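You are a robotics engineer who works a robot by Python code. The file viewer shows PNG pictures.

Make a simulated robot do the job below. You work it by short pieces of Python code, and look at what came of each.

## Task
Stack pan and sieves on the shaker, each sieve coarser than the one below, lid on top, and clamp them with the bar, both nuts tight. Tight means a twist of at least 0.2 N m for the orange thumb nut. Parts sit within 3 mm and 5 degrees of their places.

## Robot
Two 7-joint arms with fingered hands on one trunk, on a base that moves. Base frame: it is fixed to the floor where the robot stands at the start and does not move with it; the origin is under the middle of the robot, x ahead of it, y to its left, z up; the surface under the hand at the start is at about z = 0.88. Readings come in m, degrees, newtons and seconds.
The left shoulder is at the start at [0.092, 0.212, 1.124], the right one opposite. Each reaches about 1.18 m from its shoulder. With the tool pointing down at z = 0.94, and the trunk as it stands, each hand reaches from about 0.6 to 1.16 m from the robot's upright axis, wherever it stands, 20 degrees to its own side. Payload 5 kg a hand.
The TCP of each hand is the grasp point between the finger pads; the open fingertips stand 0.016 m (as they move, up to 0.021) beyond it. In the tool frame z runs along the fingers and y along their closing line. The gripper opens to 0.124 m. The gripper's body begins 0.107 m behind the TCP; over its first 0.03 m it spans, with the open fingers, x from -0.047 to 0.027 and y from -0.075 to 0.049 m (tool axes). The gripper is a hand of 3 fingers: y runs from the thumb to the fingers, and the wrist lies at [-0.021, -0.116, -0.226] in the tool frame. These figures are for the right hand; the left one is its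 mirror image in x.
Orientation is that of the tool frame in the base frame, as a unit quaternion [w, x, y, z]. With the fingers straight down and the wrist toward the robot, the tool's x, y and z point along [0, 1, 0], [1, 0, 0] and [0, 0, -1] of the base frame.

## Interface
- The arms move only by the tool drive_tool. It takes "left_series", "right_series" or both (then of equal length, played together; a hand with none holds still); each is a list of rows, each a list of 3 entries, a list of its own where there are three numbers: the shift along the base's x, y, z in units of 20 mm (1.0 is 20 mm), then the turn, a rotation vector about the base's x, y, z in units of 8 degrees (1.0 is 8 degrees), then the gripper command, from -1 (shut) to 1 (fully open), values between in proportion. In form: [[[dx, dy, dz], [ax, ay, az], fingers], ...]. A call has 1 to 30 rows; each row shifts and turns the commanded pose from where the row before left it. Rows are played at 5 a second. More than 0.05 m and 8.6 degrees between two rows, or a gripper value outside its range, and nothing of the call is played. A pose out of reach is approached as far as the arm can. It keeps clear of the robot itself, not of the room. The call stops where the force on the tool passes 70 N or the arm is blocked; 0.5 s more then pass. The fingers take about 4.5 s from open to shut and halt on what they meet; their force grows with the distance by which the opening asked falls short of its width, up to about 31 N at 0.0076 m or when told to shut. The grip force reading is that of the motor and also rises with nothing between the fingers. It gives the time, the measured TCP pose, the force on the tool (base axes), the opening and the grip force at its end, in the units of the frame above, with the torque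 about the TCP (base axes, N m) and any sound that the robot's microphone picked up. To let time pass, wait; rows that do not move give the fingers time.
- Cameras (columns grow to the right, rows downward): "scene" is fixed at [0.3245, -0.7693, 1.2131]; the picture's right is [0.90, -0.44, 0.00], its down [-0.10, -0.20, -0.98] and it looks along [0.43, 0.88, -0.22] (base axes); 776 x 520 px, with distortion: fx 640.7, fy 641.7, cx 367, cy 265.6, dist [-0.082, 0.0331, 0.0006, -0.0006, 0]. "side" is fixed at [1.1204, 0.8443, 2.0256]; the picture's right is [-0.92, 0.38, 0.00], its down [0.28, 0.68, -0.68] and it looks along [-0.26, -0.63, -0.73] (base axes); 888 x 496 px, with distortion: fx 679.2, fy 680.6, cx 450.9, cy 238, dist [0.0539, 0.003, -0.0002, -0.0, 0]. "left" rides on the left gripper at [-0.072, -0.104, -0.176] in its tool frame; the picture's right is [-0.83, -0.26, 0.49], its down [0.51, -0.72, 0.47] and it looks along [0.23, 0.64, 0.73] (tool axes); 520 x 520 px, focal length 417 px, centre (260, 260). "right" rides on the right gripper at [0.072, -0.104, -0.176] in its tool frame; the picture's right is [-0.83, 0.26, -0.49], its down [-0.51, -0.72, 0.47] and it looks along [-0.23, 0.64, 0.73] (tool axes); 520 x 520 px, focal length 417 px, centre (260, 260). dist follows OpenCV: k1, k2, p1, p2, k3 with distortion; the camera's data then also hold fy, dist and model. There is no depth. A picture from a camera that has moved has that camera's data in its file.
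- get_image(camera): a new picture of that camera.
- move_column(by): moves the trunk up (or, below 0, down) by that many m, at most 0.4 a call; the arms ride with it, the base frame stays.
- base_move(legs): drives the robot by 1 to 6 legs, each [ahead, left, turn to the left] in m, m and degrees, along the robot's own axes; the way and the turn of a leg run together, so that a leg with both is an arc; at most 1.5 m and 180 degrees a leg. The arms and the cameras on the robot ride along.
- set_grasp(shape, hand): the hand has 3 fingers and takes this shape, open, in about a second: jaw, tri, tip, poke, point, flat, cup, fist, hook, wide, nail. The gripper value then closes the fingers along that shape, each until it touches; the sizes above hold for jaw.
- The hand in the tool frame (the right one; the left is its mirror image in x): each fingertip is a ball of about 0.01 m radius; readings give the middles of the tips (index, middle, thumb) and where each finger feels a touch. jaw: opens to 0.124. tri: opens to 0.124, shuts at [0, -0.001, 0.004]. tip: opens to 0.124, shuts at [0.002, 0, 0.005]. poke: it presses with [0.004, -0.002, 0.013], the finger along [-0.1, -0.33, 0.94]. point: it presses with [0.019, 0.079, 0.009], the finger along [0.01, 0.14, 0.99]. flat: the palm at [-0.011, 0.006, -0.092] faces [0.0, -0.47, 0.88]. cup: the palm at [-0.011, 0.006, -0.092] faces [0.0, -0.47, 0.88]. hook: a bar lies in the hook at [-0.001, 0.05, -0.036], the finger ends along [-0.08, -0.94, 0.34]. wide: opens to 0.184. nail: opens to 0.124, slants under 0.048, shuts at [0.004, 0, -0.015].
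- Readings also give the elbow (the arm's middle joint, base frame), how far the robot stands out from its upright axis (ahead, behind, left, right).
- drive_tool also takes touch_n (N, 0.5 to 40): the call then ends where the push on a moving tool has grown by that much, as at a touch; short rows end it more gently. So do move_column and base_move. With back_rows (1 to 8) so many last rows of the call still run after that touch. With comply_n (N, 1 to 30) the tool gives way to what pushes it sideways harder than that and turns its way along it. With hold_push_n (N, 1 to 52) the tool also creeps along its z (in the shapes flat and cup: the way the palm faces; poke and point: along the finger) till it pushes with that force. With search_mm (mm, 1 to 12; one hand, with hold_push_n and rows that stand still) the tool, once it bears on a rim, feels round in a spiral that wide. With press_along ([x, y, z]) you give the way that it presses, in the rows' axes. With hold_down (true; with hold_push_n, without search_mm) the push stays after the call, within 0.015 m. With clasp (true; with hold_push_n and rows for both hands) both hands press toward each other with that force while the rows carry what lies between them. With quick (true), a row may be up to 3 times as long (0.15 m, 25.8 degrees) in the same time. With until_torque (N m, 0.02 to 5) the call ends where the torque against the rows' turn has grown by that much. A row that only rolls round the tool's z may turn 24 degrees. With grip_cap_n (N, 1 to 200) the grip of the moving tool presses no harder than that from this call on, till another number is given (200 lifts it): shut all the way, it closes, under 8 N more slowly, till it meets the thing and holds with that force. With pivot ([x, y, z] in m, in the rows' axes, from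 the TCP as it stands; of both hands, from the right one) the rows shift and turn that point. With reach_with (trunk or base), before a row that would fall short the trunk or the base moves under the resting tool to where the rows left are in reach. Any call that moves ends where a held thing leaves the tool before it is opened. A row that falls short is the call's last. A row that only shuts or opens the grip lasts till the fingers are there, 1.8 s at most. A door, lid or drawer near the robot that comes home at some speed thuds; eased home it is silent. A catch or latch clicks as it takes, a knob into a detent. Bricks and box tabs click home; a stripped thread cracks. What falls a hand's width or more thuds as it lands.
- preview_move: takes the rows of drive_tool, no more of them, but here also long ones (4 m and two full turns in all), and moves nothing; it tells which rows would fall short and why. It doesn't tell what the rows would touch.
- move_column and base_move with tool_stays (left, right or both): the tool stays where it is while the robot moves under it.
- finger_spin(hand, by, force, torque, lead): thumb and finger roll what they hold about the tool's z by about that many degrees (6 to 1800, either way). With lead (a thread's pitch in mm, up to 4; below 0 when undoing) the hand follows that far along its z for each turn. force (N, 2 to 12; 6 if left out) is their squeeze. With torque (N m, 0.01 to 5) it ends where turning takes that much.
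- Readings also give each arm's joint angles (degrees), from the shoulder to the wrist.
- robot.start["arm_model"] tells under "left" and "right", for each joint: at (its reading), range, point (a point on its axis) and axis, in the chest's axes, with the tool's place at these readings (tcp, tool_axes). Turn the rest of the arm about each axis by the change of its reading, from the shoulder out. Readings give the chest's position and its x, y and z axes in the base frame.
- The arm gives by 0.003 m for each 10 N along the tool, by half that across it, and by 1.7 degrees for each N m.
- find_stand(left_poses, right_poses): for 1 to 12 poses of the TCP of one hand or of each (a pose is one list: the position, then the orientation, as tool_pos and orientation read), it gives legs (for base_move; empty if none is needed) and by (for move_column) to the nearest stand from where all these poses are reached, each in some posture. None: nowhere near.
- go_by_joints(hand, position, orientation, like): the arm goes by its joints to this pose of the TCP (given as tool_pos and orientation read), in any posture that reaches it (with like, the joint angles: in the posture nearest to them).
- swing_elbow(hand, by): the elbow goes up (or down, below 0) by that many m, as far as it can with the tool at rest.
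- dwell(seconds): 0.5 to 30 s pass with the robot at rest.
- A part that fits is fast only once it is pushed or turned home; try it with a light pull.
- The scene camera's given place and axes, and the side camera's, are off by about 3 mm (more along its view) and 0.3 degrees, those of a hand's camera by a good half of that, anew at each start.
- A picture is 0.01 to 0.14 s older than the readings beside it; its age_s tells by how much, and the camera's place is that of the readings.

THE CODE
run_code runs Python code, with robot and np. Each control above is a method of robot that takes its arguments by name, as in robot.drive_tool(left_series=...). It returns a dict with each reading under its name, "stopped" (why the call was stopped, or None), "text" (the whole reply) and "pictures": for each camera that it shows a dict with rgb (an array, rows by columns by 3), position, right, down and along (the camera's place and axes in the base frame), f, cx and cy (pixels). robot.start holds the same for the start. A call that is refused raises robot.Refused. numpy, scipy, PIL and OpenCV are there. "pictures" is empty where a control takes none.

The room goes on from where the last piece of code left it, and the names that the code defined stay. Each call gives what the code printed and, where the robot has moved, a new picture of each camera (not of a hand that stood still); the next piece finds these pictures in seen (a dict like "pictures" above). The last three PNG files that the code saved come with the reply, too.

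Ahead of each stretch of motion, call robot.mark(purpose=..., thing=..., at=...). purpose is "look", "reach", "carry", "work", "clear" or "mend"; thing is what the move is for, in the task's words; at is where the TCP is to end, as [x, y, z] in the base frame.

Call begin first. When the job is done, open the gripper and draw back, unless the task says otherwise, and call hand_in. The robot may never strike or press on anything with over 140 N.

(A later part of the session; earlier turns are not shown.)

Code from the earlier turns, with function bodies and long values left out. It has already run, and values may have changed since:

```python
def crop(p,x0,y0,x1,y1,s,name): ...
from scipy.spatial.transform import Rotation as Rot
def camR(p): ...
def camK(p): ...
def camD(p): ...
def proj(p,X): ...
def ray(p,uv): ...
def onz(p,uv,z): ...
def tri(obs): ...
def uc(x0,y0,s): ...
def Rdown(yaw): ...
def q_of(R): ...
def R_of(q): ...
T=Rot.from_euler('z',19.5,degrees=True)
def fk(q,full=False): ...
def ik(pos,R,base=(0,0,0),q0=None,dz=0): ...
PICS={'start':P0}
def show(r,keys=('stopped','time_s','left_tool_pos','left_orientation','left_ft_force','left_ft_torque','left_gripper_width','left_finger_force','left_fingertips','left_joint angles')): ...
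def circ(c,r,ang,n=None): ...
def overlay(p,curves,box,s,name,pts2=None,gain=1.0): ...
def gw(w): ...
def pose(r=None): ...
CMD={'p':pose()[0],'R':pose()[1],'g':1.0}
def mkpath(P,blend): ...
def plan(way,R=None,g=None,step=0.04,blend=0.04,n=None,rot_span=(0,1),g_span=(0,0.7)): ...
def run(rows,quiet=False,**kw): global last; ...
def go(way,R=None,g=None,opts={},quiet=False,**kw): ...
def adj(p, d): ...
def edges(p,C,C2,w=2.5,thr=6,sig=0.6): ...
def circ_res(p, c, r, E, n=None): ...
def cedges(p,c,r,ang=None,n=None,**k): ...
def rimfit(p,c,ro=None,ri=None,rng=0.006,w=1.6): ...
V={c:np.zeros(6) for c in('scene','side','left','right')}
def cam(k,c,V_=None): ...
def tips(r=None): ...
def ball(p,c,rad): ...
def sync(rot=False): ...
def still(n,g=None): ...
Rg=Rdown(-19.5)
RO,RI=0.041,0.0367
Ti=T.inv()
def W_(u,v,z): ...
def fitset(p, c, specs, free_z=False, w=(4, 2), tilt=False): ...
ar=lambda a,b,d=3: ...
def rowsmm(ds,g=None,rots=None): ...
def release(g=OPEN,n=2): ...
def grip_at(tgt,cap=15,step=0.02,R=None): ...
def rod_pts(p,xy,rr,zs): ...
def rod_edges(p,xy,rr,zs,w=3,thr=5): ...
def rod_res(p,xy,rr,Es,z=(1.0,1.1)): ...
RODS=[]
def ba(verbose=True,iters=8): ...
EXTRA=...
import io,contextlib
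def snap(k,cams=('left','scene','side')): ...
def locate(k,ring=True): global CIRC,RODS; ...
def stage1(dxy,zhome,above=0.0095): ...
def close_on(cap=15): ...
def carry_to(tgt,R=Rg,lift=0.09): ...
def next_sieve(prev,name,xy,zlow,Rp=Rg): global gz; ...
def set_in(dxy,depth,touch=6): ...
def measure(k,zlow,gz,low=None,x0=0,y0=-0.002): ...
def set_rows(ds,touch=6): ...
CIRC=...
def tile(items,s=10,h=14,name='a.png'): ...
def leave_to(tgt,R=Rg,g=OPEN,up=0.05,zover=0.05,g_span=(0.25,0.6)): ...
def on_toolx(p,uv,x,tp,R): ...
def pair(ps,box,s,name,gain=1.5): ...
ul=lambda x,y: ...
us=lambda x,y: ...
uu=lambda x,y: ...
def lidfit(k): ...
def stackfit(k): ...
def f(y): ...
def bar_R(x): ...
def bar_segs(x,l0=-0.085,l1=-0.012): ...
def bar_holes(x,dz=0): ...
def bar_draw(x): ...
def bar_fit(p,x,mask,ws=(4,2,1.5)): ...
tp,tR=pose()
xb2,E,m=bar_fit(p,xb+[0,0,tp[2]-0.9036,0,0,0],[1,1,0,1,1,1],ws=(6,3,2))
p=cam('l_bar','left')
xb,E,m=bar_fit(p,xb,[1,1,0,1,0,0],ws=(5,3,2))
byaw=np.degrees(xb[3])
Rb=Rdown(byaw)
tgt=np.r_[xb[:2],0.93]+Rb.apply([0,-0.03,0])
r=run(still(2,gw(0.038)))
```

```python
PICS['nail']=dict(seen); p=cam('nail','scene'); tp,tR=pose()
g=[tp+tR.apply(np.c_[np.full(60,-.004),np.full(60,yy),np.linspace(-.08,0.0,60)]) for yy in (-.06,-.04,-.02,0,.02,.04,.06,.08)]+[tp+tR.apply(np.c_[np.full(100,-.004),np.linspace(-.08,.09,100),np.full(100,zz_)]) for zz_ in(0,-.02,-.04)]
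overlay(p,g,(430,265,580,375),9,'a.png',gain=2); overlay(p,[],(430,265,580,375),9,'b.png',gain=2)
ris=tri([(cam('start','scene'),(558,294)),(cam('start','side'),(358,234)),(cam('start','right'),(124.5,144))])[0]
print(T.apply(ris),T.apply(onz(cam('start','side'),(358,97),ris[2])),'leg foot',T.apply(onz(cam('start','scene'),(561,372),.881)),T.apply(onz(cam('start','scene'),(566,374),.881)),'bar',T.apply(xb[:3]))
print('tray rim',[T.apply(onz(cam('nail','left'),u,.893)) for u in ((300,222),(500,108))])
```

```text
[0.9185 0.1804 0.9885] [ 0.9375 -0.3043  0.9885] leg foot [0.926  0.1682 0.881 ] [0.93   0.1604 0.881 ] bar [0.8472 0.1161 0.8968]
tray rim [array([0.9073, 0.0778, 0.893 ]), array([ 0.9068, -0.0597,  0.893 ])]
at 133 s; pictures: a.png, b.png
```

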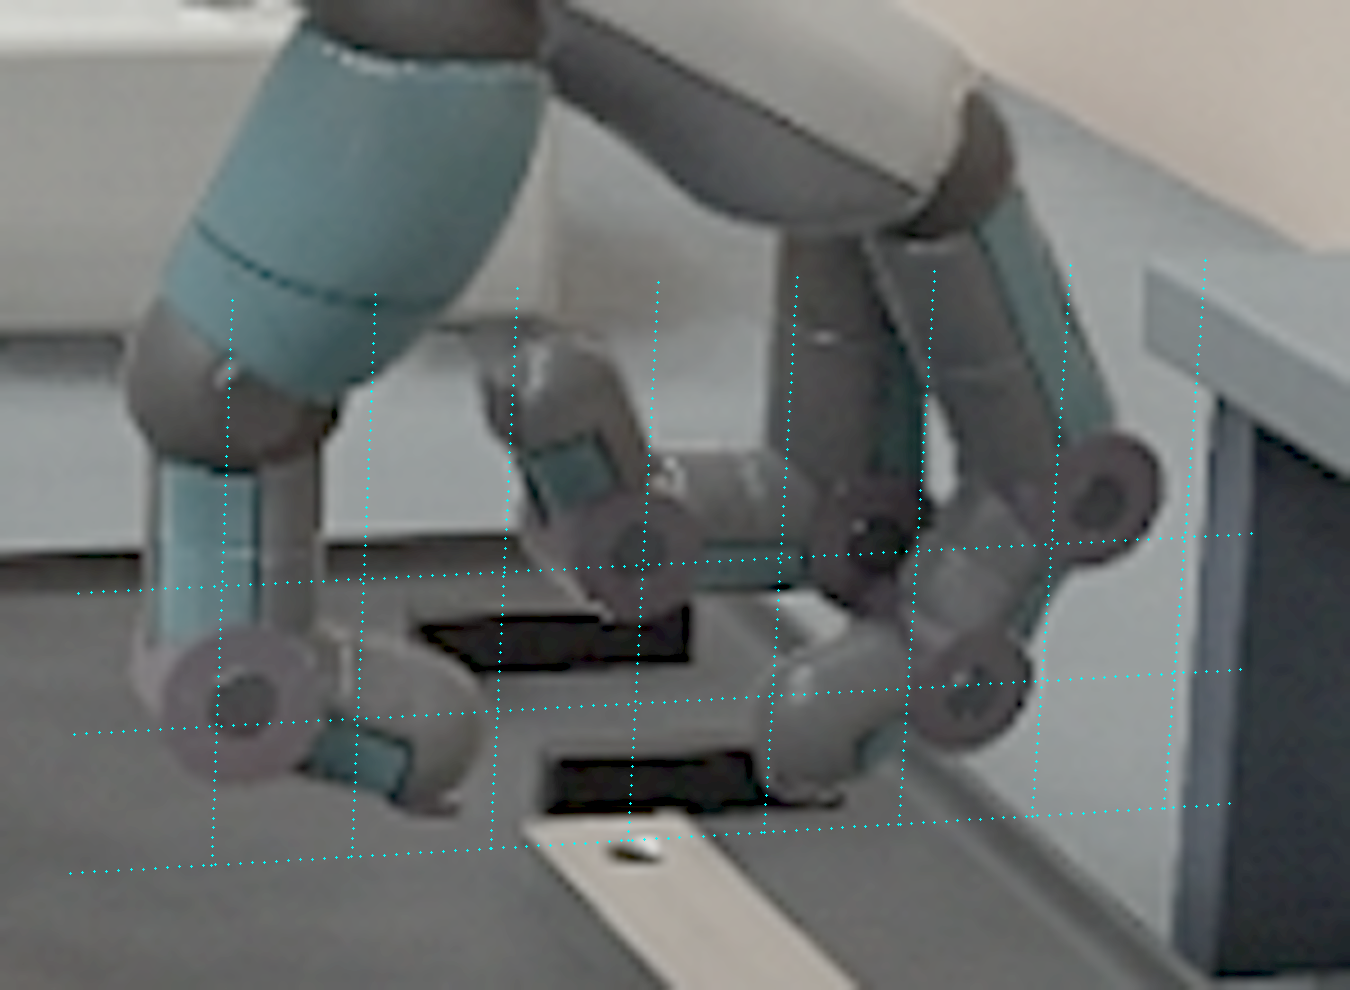

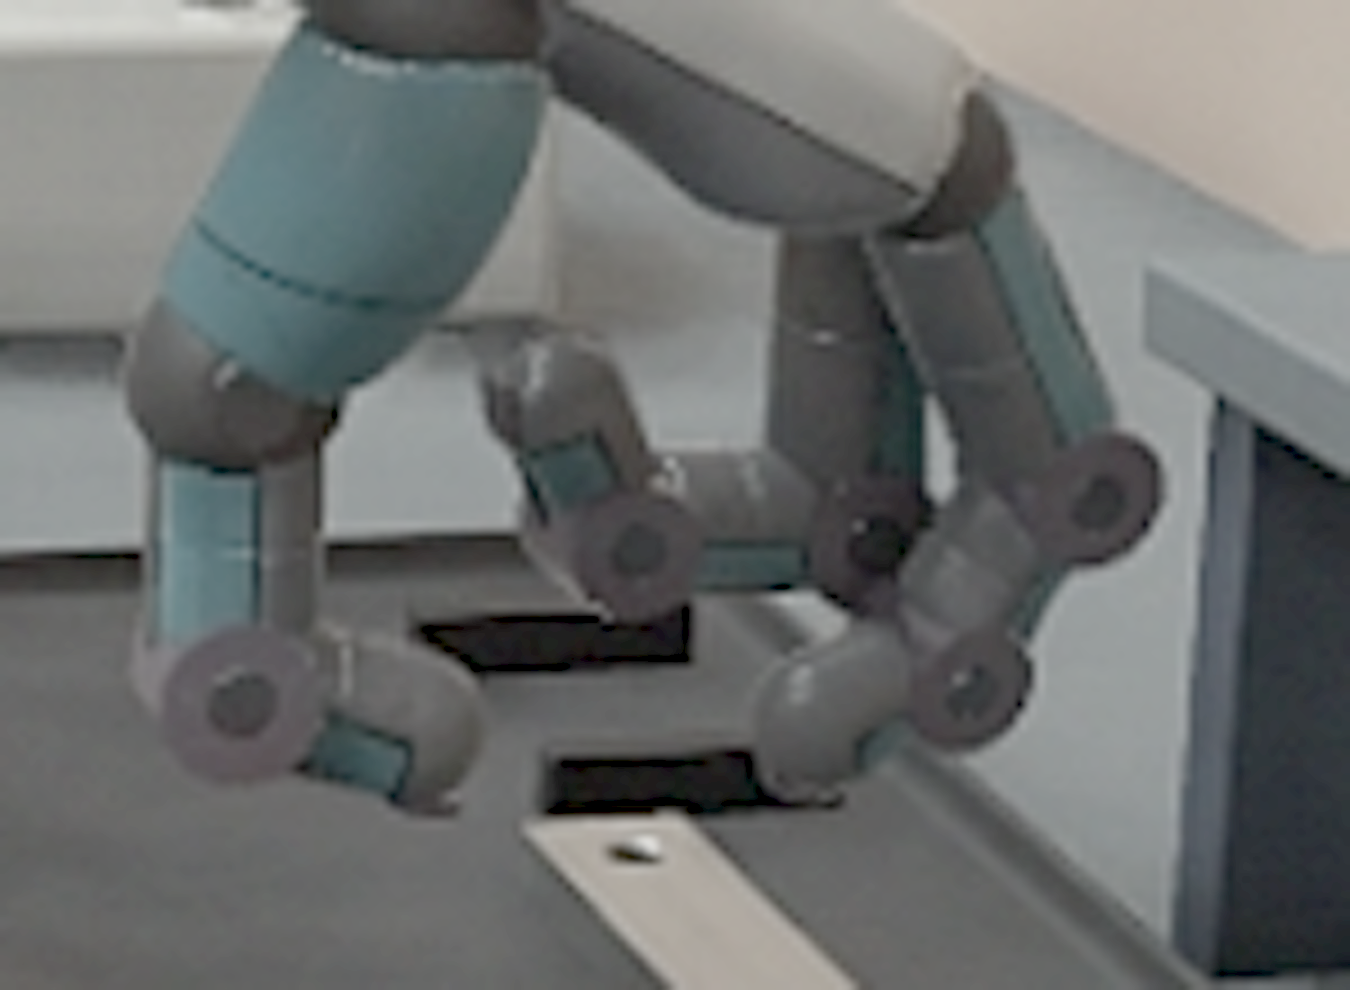

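```python
sync()
tgt=np.r_[xb[:2],0.891]+Rb.apply([0.0035,0,0])
p0=CMD['p'].copy()
r=go([np.r_[p0[:2]+Rb.apply([0,0.012,0])[:2],0.903],np.r_[tgt[:2],0.902],tgt],n=7,blend=0.008,quiet=True)
print(r['left_ft_force'],r.get('left_touch'))
snap('n_bar'); p=cam('n_bar','left'); xb,E,m=bar_fit(p,xb,[1,1,0,1,0,0],ws=(5,3,2)); print(xb[:3],np.degrees(xb[3:]),m)
tp,tR=pose(); bt=tR.inv().apply(xb[:3]-tp)*1000; print('bar in tool',bt,r['left_fingertips'])
assert np.linalg.norm(r['left_ft_force'])<2.5 and m<0.6 and abs(bt[1])<4
d=Rb.apply([bt[0]+3.5,bt[1],0])
r=set_rows([[d[0]*.6,d[1]*.6,-2],[d[0]*.4,d[1]*.4,-2],[0,0,-2],[0,0,-1.5],[0,0,-1],[0,0,-1],[0,0,-1],[0,0,-1],[0,0,-1]],touch=2.5)
print(r.get('left_touch'),r['left_fingertips'])
snap('n2_bar'); p=cam('n2_bar','left'); xb,E,m=bar_fit(p,xb,[1,1,0,1,0,0],ws=(5,3,2))
tp,tR=pose(); print('bar in tool',tR.inv().apply(xb[:3]-tp)*1000,m)
overlay(cam('n2_bar','scene'),[],(450,310,600,425),8,'b.png',gain=2)
```

```text
cmd [ 0.8384 -0.17    0.891 ] meas-cmd mm [-0.9  1.5  1.5] rot [-0.11  0.34  0.13] stopped None
[0.1, -0.3, 0.9] None
[ 0.8368 -0.1728  0.8968] [-17.2831   0.       0.    ] 0.29
bar in tool [-4.3611  0.6183 -4.3143] [[-0.0039, 0.0293, -0.0141], [0.0125, -0.0051, -0.0561], [-0.0027, -0.0294, -0.016]]
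cmd [ 0.8387 -0.171   0.8785] meas-cmd mm [-0.6  1.2  3.5] rot [-0.11  0.34  0.13] stopped stopped in row 9 (left hand): the force on the tool changed by as much as was asked; the commanded pose now lies on the row's line, as far along as the tool got
{'left_tool_pos': [0.8381, -0.1698, 0.882], 'left_ft_force': [-0.4, 1.0, 0.0], 'left_ft_torque': [-0.02, 0.02, 0.0], 'left_gripper_width': 0.0384}
[]
[[-0.0094, 0.0239, -0.0039], None, None] [[-0.0039, 0.0293, -0.0141], [0.0125, -0.0051, -0.0561], [-0.0027, -0.0294, -0.016]]
bar in tool [ -2.8235  -0.3779 -14.815 ] 0.29
at 137 s; pictures: scene, left, side, b.png
```

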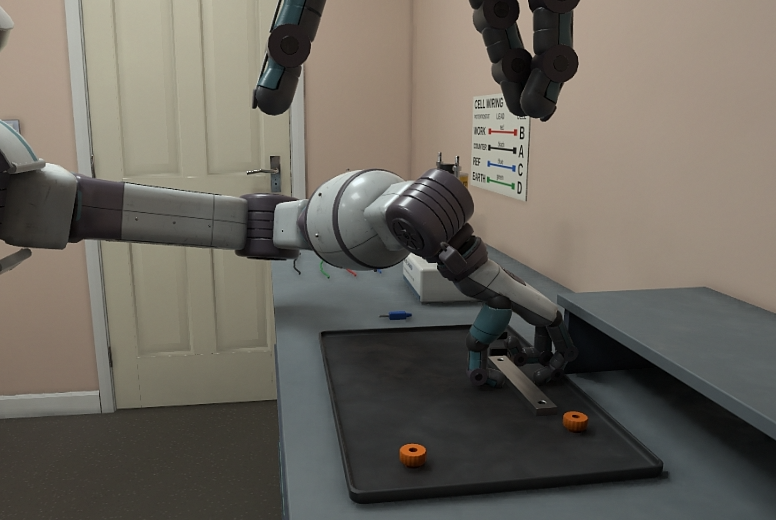

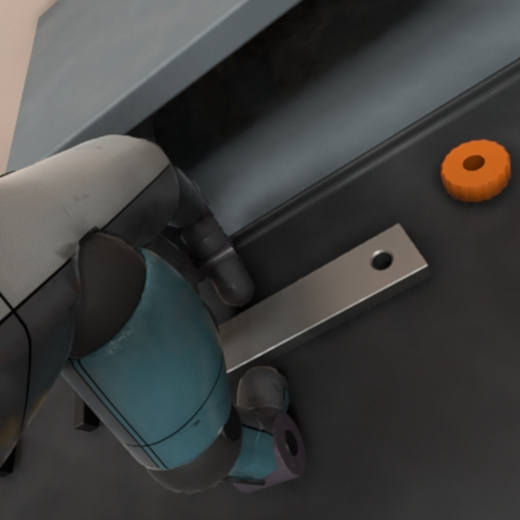

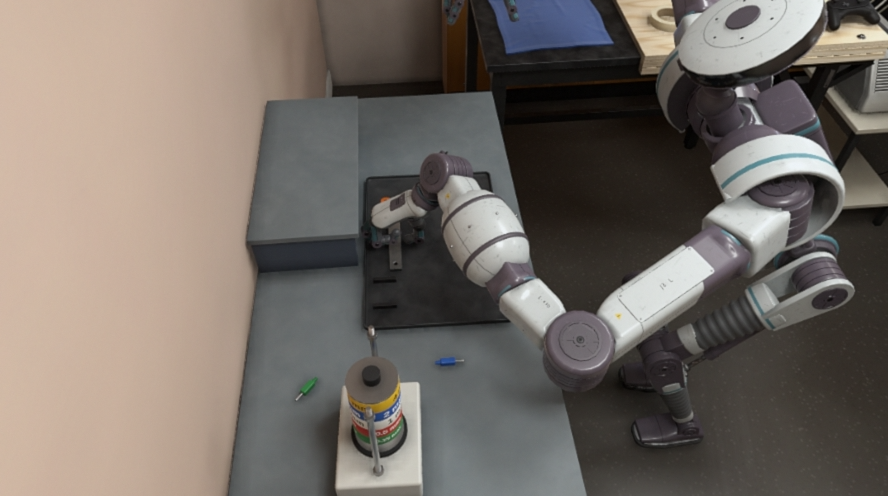

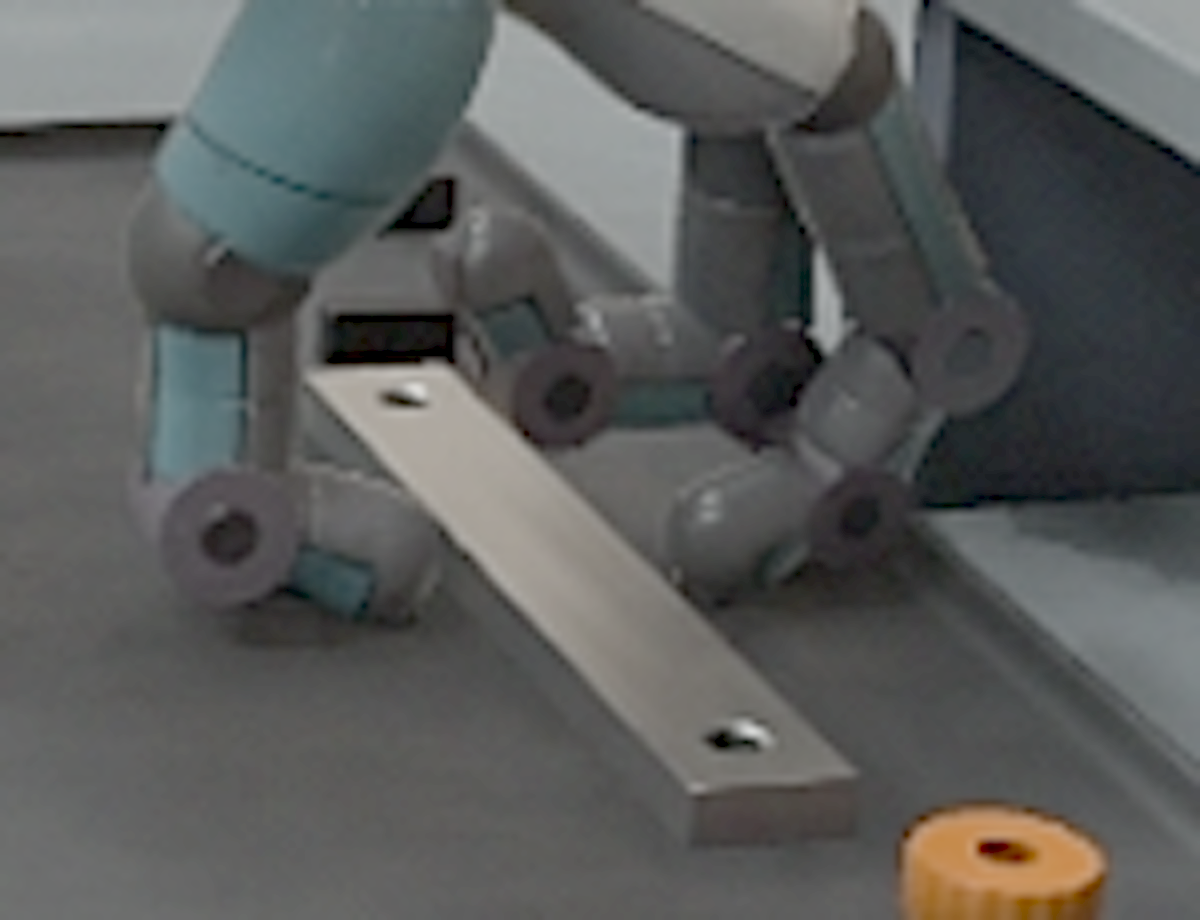

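```python
vax=Rb.apply([1,0,0])
rows=rowsmm([[0,0,-0.5],[0,0,-0.5]],rots=[-0.75*vax,-0.75*vax])+still(1)+still(2,-1)
r=run(rows,hold_push_n=3,grip_cap_n=6)
```

```text
time_s: 140.0
left_tool_pos: [0.837, -0.1716, 0.8806]
left_orientation: [0.011, 0.805, 0.594, 0.005]
left_ft_force: [0.0, -0.1, 2.1]
left_mean force: [0.38, -0.06, 2.87]
left_ft_torque: [-0.01, 0.0, 0.01]
left_gripper_width: 0.0222
left_finger_force: 5.5
left_shape: nail
left_fingertips: [[-0.0048, 0.0195, -0.015], [0.0129, -0.004, -0.0697], [-0.0033, -0.0223, -0.0167]]
left_touch: [[-0.0057, 0.0131, -0.012], -, [-0.0022, -0.0141, -0.0151]]
left_joint angles: [109.4, 36.1, -73.2, 104.4, 44.7, -85.6, 67.3]
left_elbow: [0.6633, 0.3165, 1.029]
left joints allow a turn about the tool's z of: [220.0, -130.0]
robot x, y, heading: [0.0455, 0.0534, -20.6]
cmd [ 0.8387 -0.171   0.881 ] meas-cmd mm [-1.7 -0.6 -0.4] rot [-0.23  0.22  0.05] stopped None
at 140 s; pictures: scene, left, side
```

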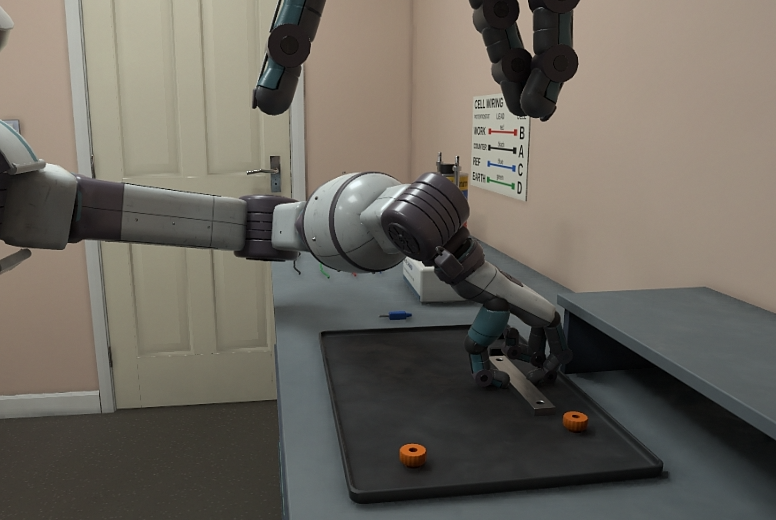

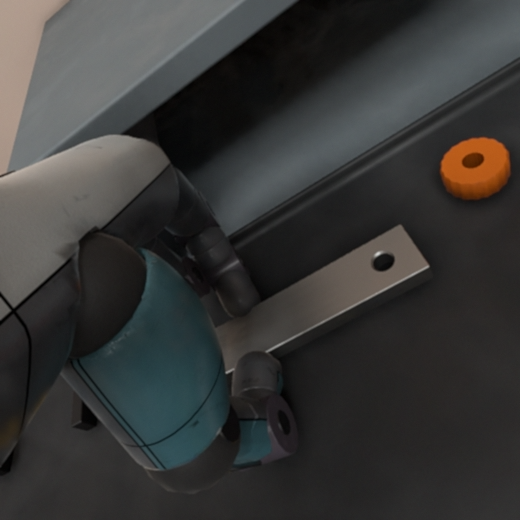

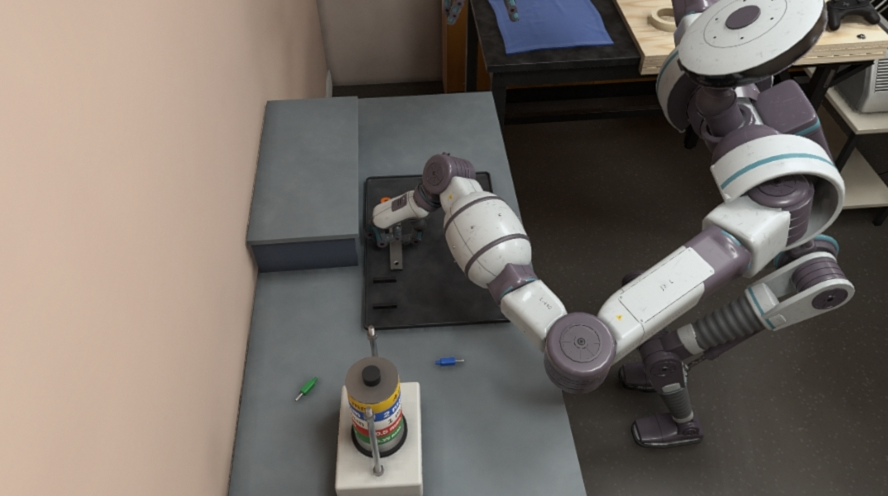

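```python
PICS['n3_bar']=dict(seen); p=cam('n3_bar','left'); xb,E,m=bar_fit(p,xb,[1,1,0,1,0,0],ws=(5,3,2))
tp,tR=pose(); bt0=tR.inv().apply(xb[:3]-tp); print('bar in tool',bt0*1000,np.degrees(xb[3]),m)
robot.mark(purpose='carry',thing='bar',at=[1.0215,0.289,1.131])
r=run(rowsmm([[0,0,3],[0,0,6],[0,0,5]])+still(2))
snap('l_bar'); p=cam('l_bar','left'); tp,tR=pose()
xb2=np.r_[tp+tR.apply(bt0),xb[3:]]
overlay(p,bar_draw(xb2),(110,200,450,470),4,'a.png',gain=1.6); overlay(cam('l_bar','scene'),bar_draw(xb2),(450,310,600,425),8,'b.png',gain=1.8)
```

```text
bar in tool [ -1.1517  -0.8079 -16.245 ] -17.74628865700739 0.27
time_s: 141.1
left_tool_pos: [0.837, -0.1703, 0.8922]
left_orientation: [0.01, 0.805, 0.594, 0.006]
left_ft_force: [-0.2, -0.3, -1.1]
left_mean force: [-0.21, -0.29, -1.04]
left_ft_torque: [-0.02, 0.02, -0.02]
left_gripper_width: 0.0215
left_finger_force: 6.3
left_shape: nail
left_fingertips: [[-0.0048, 0.0195, -0.015], [0.0129, -0.0036, -0.0712], [-0.0033, -0.0223, -0.0167]]
left_touch: [[-0.0051, 0.0116, -0.0148], -, [-0.0029, -0.0133, -0.0149]]
left_joint angles: [110.1, 36.0, -72.6, 104.4, 45.5, -86.5, 66.8]
left_elbow: [0.6683, 0.3144, 1.0333]
left joints allow a turn about the tool's z of: [220.0, -120.0]
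robot x, y, heading: [0.0455, 0.0534, -20.6]
cmd [ 0.837  -0.1716  0.8946] meas-cmd mm [ 0.   1.3 -2.4] rot [-0.07  0.2   0.06] stopped None
at 141 s; pictures: scene, left, side, a.png, b.png
```

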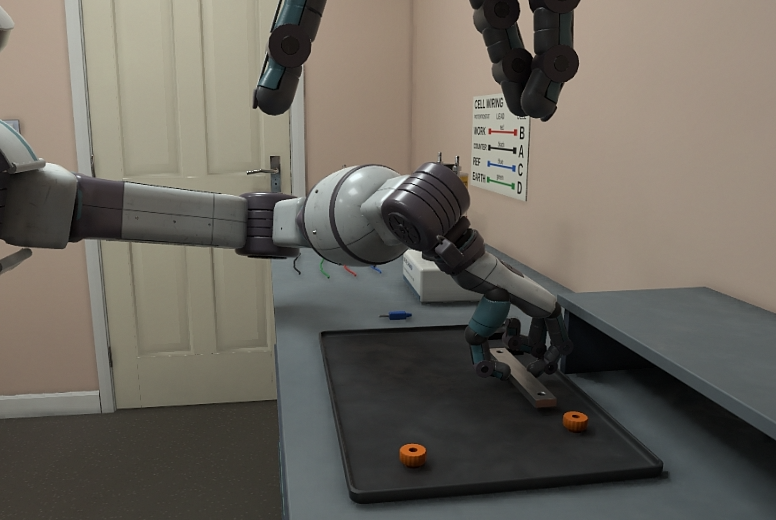

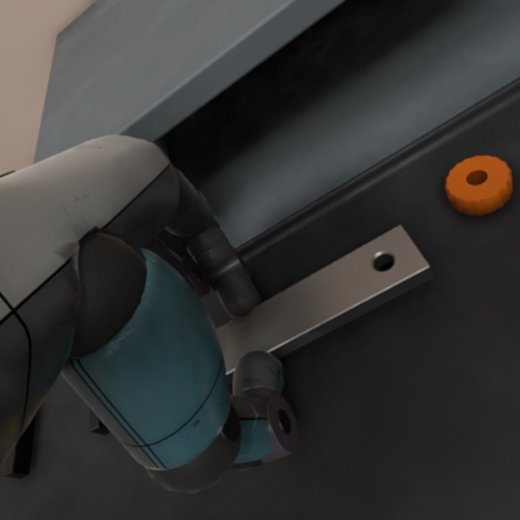

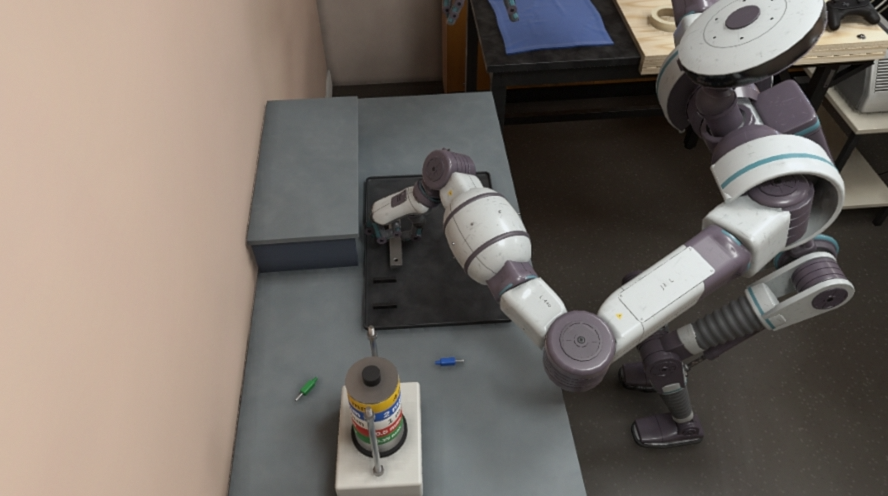

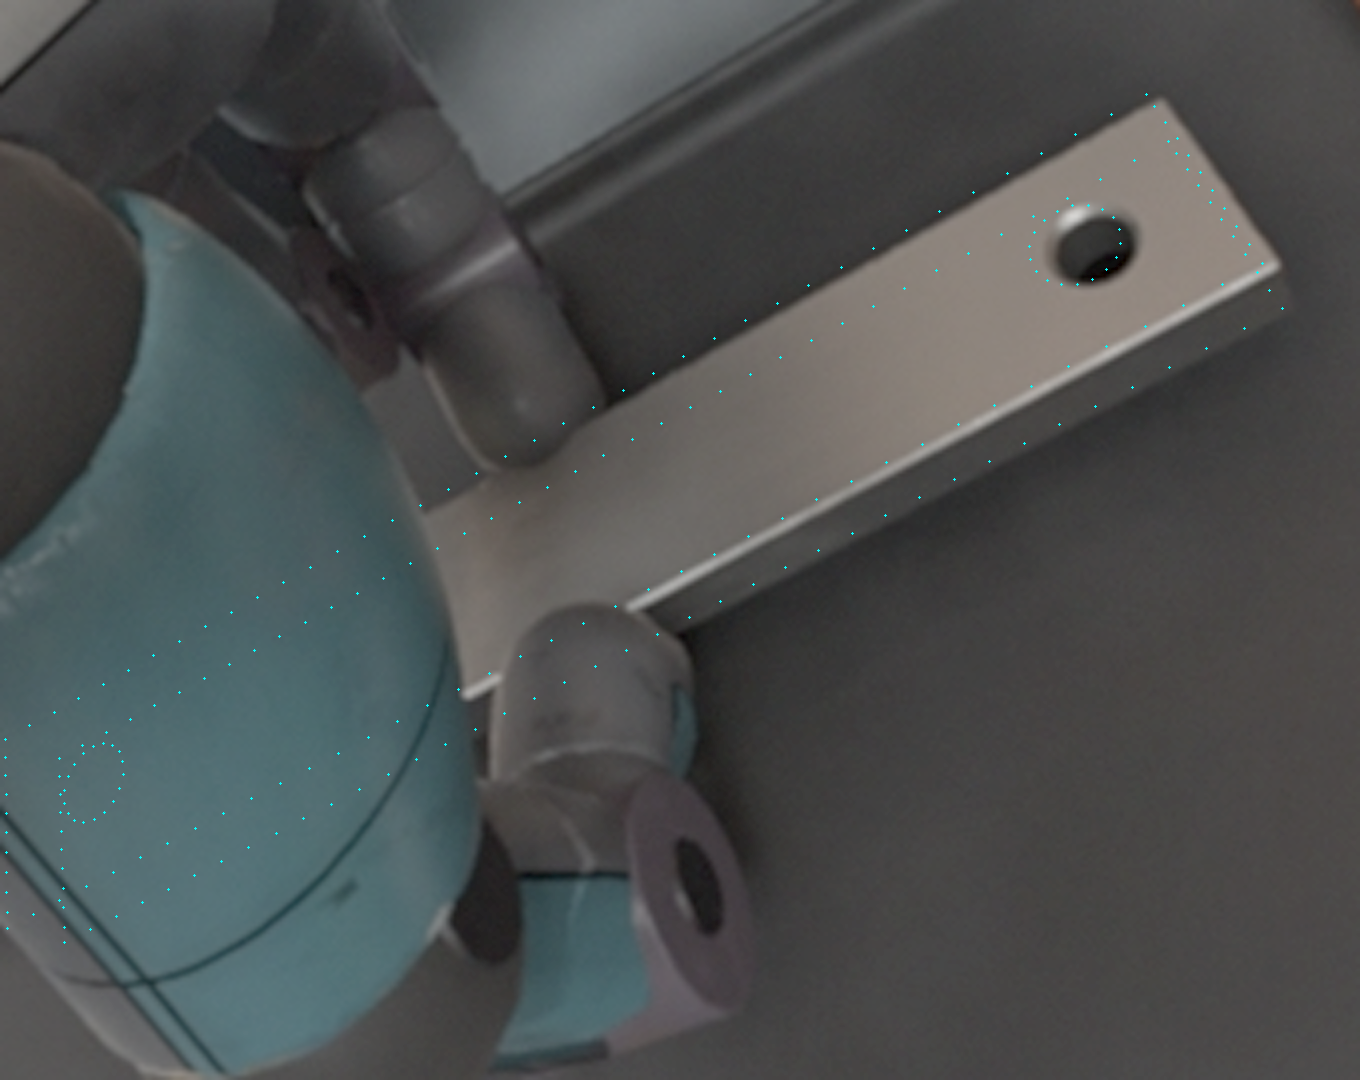

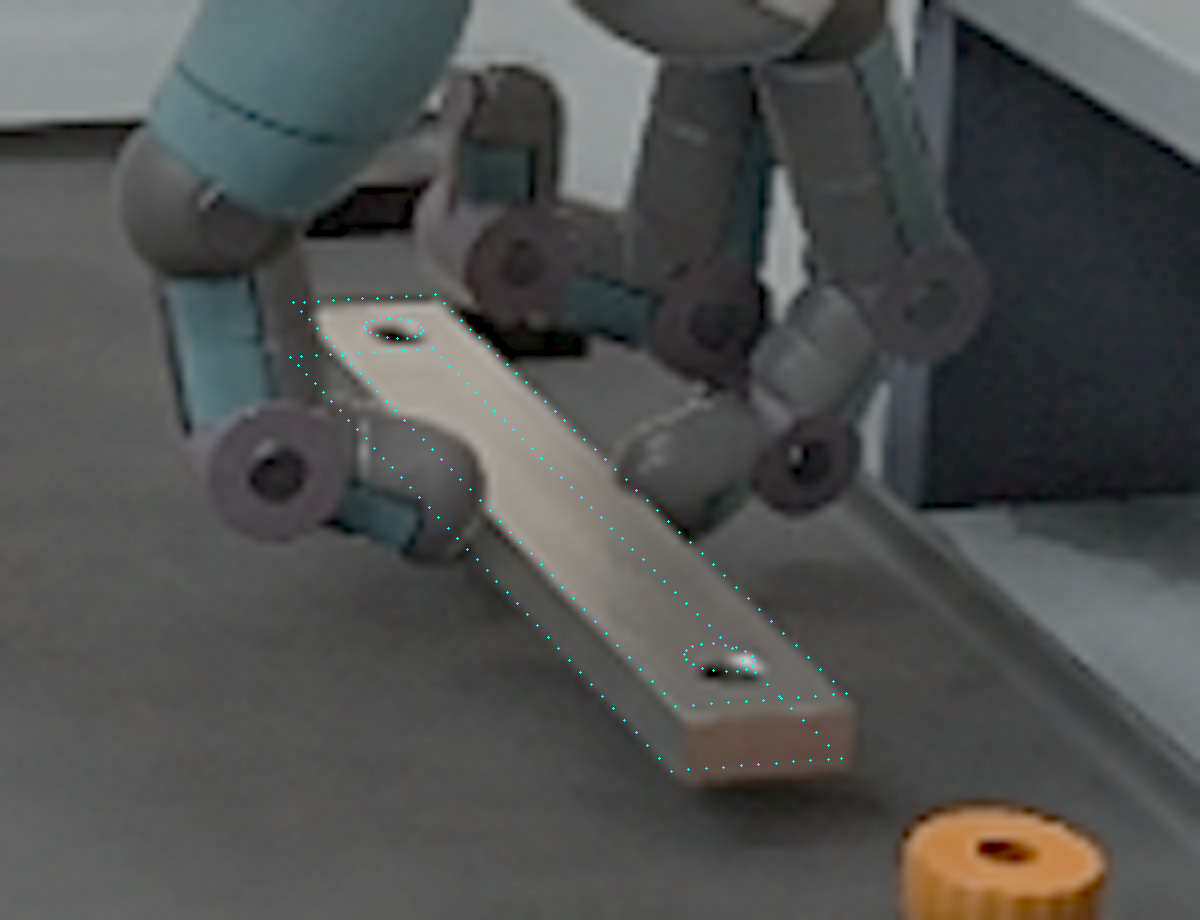

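```python
REF=cam('n3_bar','left'); xref=xb.copy()
def slip(k):
    q=dict(REF); q['rgb']=PICS[k]['left']['rgb']
    x,E,m=bar_fit(q,xref,[1,1,0,1,0,0],ws=(5,3,2)); print('slip mm',(x[:3]-xref[:3])*1000,'deg',np.degrees(x[3]-xref[3]),m); return np.linalg.norm(x[:3]-xref[:3])
assert slip('l_bar')<0.0008
d=V['rodL']-V['rodR']; ryaw=-np.degrees(np.arctan2(d[0],d[1])); print(ryaw,np.linalg.norm(d))
Rbar=Rot.from_euler('z',ryaw-np.degrees(xb[3]),degrees=True)*CMD['R']
tgt=np.r_[V['seat'],1.162]+Rg.apply([0.003,0.0012,0])
way=[W_(0.795,0.135,0.925),W_(0.785,0.42,1.185),tgt+[0,0,0.02],tgt]
rows,*_=plan(way,Rbar,n=28,blend=[0.03,0.09,0.018],rot_span=(0.1,0.8))
t=robot.preview_move(left_series=rows)['text']; assert t.startswith('every row'),t
r=run(rows); snap('h_bar'); slip('h_bar')
```

```text
slip mm [-0.3646  0.135   0.    ] deg 0.16240724029789133 0.15
-19.30712709339868 0.13973441450002053
time_s: 147.0
left_tool_pos: [1.0224, 0.2897, 1.1592]
left_orientation: [0.009, 0.812, 0.583, 0.007]
left_ft_force: [-1.2, 0.3, -1.2]
left_ft_torque: [-0.01, 0.0, 0.03]
left_gripper_width: 0.0215
left_finger_force: 5.4
left_shape: nail
left_fingertips: [[-0.0048, 0.0195, -0.015], [0.0129, -0.0036, -0.0712], [-0.0033, -0.0223, -0.0167]]
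left_touch: [[-0.005, 0.0125, -0.0147], -, [-0.0031, -0.0138, -0.0151]]
left_joint angles: [124.8, 62.6, -56.4, 76.8, 72.8, -85.5, 11.4]
left_elbow: [0.5801, 0.5185, 1.1441]
left joints allow a turn about the tool's z of: [80.0, -130.0]
robot x, y, heading: [0.0455, 0.0534, -20.6]
cmd [1.0225 0.2883 1.162 ] meas-cmd mm [-0.1  1.4 -2.8] rot [0.11 0.17 0.13] stopped None
slip mm [-0.4641  0.3286  0.    ] deg -0.23352566329348873 0.1
at 147 s; pictures: scene, left, side
```

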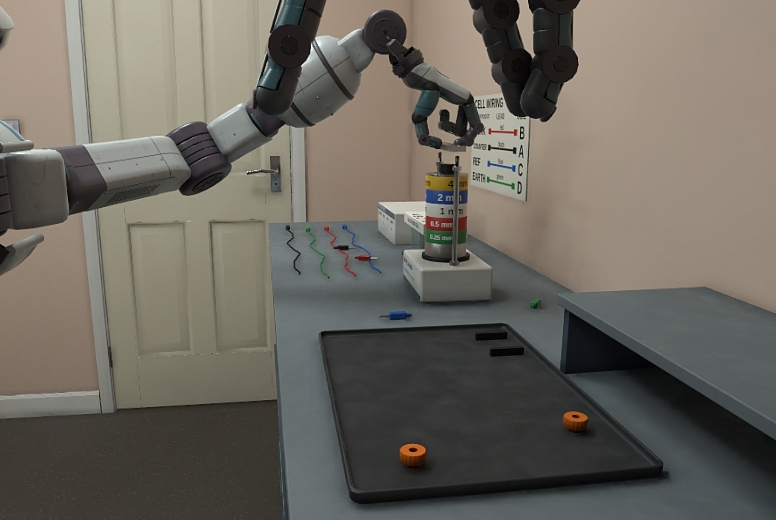

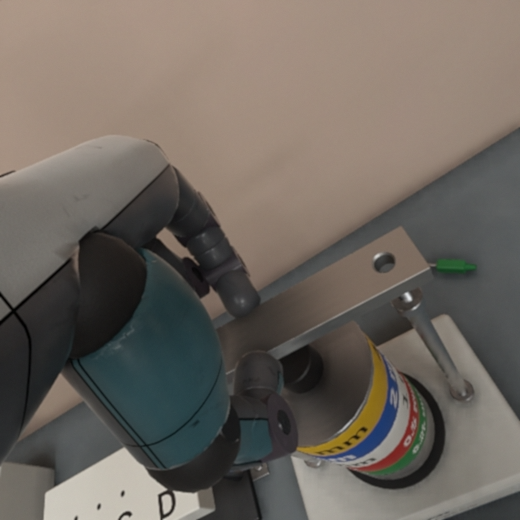

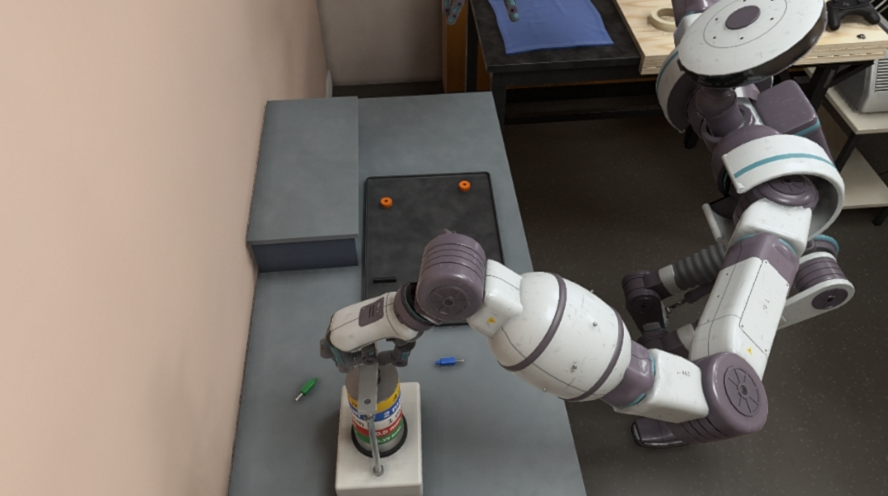

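```python
def locate2(k,zs=(1.0,1.10)):
    global RODS,CIRC
    for w1,w2 in((5,3.5),(2.5,2)):
        RODS=[a for a in RODS if a[0]!=k]; CIRC=[a for a in CIRC if a[0]!=k]
        p=cam(k,'left')
        RODS.append((k,'left','rodR',rod_edges(p,V['rodR'],V['rr'][0],np.arange(1.06,1.115,.002),w=w1)))
        CIRC.append((k,'left','seat','zb','rro',cedges(p,[*V['seat'],V['zb'][0]],V['rro'][0],ar(-180,-105),w=w2)))
        for nm in('s1','s2','s3'): CIRC.append((k,'left',nm,'z'+nm,'ro',cedges(p,[*V[nm],V['z'+nm][0]],RO,ar(-195,-105),w=min(w2,3))))
        with contextlib.redirect_stdout(io.StringIO()): ba(iters=4)
    n=V[('n',k,'left')]; print(k,'pose noise',(n[:3]*1000).round(1),np.degrees(n[3:]).round(2))
for nm,z,o in(('s1',1.088,(.5,1.2)),('s2',1.062,(.6,1.6)),('s3',1.036,(.2,1.1))):
    V[nm]=V['seat']+np.array(o)/1000; V['z'+nm]=np.array([z]); EXTRA.append((['z'+nm],lambda nm=nm,z=z:V['z'+nm]-z,.001,None))
locate2('t2_lid'); locate2('h_bar')
def barcheck(k,dz=0.0153):
    p=cam(k,'left'); tp,tR=pose()
    x0=np.r_[tp+tR.apply([-.002,-.0012,-dz]),np.radians(ryaw),0,0]
    x1,E,m=bar_fit(p,x0,[1,1,0,1,0,0],ws=(5,3,2)); print('level',x1[:3],np.degrees(x1[3:]),m)
    x2,E,m=bar_fit(p,x1,[1,1,0,1,1,1],ws=(2,2)); print('tilt',x2[:3],np.degrees(x2[3:]),m)
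    for x in(x1,x2):
        h=bar_holes(x,-.01); print(' stud-hole (u,v,z mm): R',(T.apply(V['topR']-h[0])*1000).round(1),'L',(T.apply(np.r_[V['rodL'][:2],V['topR'][2]]-h[1])*1000).round(1))
    st=[circ([*V[n][:2],z],rr_,ar(0,360,15)) for n in('rodR','rodL') for z,rr_ in((V['topR'][2],.003),(1.136,.008))]
    overlay(p,bar_draw(x1)+st,(200,210,480,430),5,'a.png',E,gain=1.4)
    overlay(cam(k,'scene'),bar_draw(x1)+st,(415,125,485,180),16,'b.png',gain=1.2)
    overlay(cam(k,'side'),bar_draw(x1)+st,(335,345,405,430),13,'c.png',gain=1.3)
    return x1,x2
x1,x2=barcheck('h_bar')
```

```text
t2_lid pose noise [ 0.3 -0.3 -0.1] [-0.06 -0.04  0.01]
h_bar pose noise [-0.5  0.1  0. ] [ 0.04  0.03 -0.01]
level [1.02   0.2871 1.1745] [-19.8476   0.       0.    ] 0.11
tilt [1.02   0.2868 1.1745] [-18.8381   1.7346  -0.96  ] 0.1
 stud-hole (u,v,z mm): R [ 1.4 -0.9 -9.3] L [ 0.1 -1.1 -9.3]
 stud-hole (u,v,z mm): R [-0.1 -1.  -7.2] L [  1.1  -1.1 -11.4]
at 147 s; pictures: a.png, b.png, c.png
```

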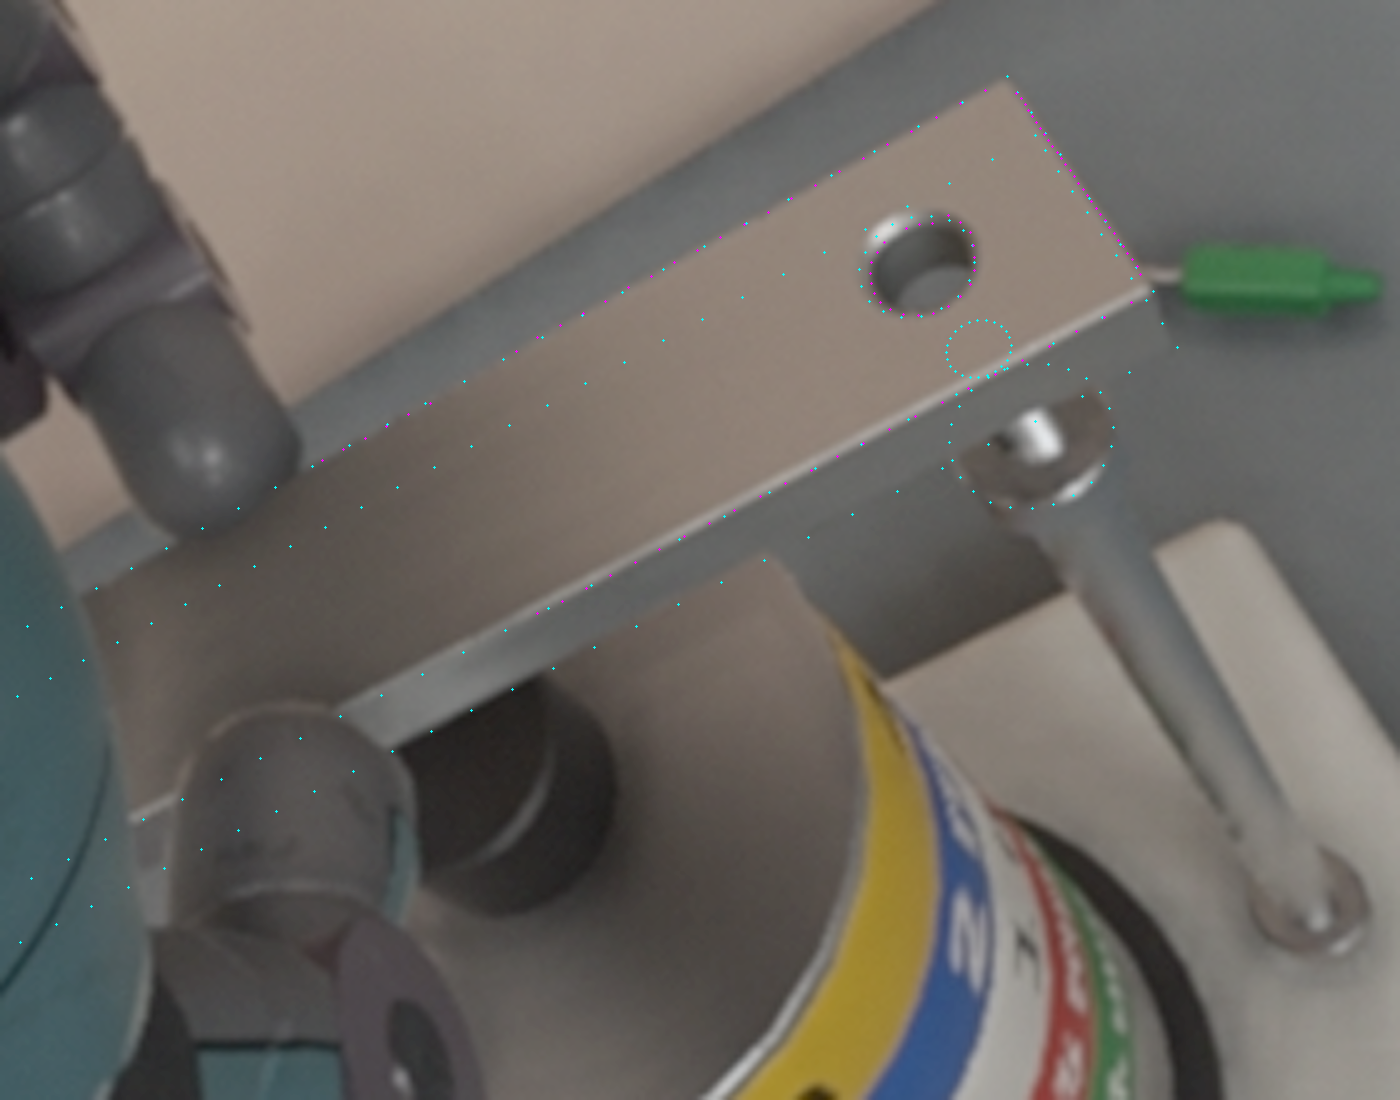

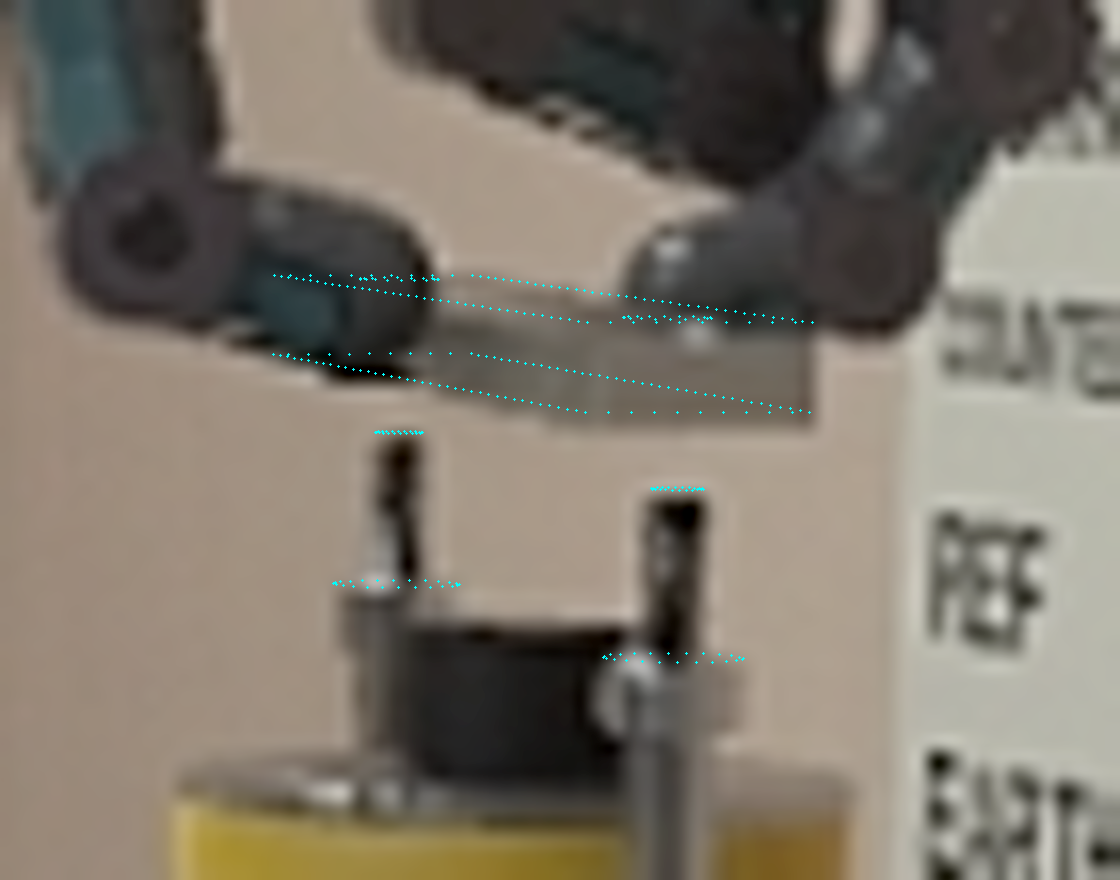

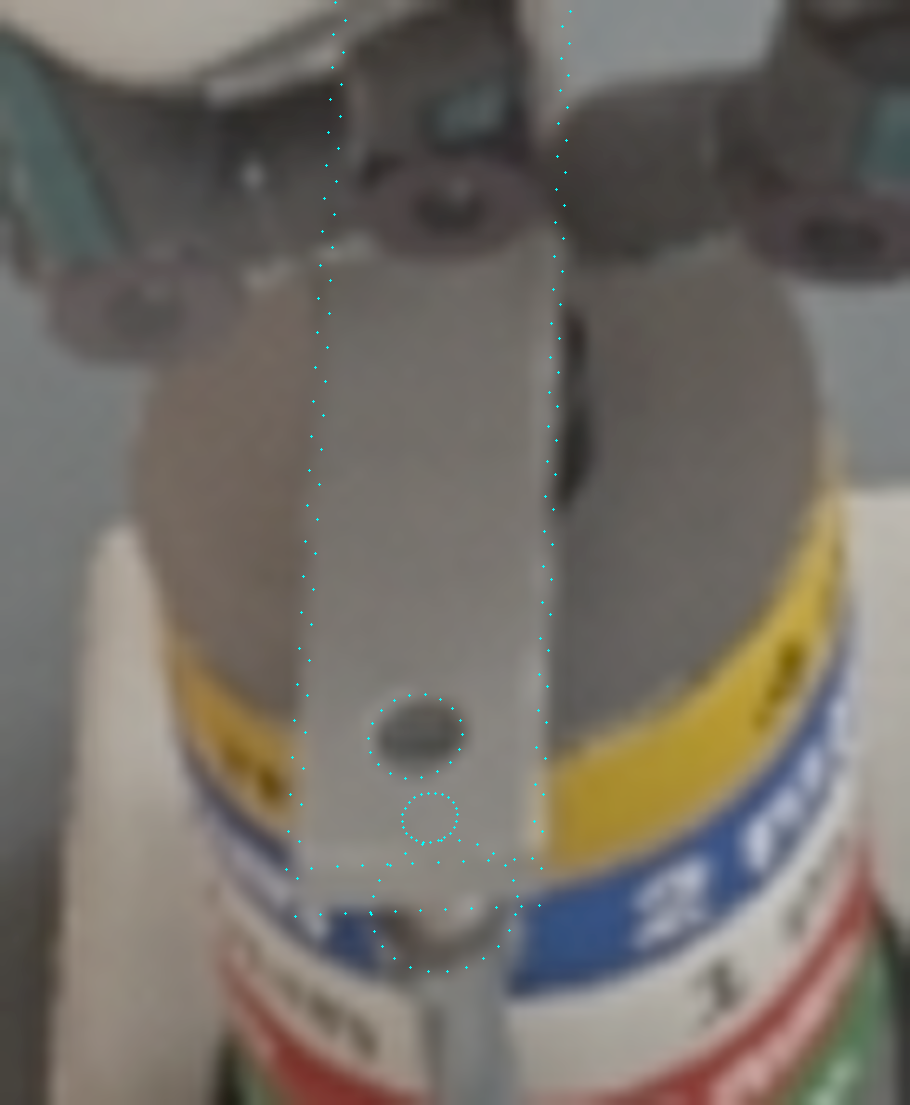

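```python
d=Ti.apply([0.6,-1.0,0])
r=run(rowsmm([[d[0]*.5,d[1]*.5,-2.5],[d[0]*.5,d[1]*.5,-3]]),quiet=True); print(r['left_ft_force'])
snap('h2_bar'); locate2('h2_bar'); slip('h2_bar'); x1,x2=barcheck('h2_bar',dz=0.0149)
```

```text
cmd [1.0227 0.2872 1.1565] meas-cmd mm [-1.7  0.  -1.7] rot [ 0.15 -0.09 -0.03] stopped None
[-0.1, 0.6, -1.3]
h2_bar pose noise [ 0.1 -0.3  0.1] [-0.06  0.03 -0.02]
slip mm [-0.4387  0.3159  0.    ] deg -0.2248824417447204 0.07
level [1.0198 0.2857 1.1697] [-19.8107   0.       0.    ] 0.18
tilt [1.0198 0.2855 1.1697] [-18.9389   1.4447  -1.4232] 0.09
 stud-hole (u,v,z mm): R [ 1.1  0.4 -4.5] L [-0.2  0.2 -4.5]
 stud-hole (u,v,z mm): R [-0.3  0.3 -2.7] L [ 0.6  0.2 -6.2]
at 148 s; pictures: scene, left, side, a.png, b.png, c.png
```

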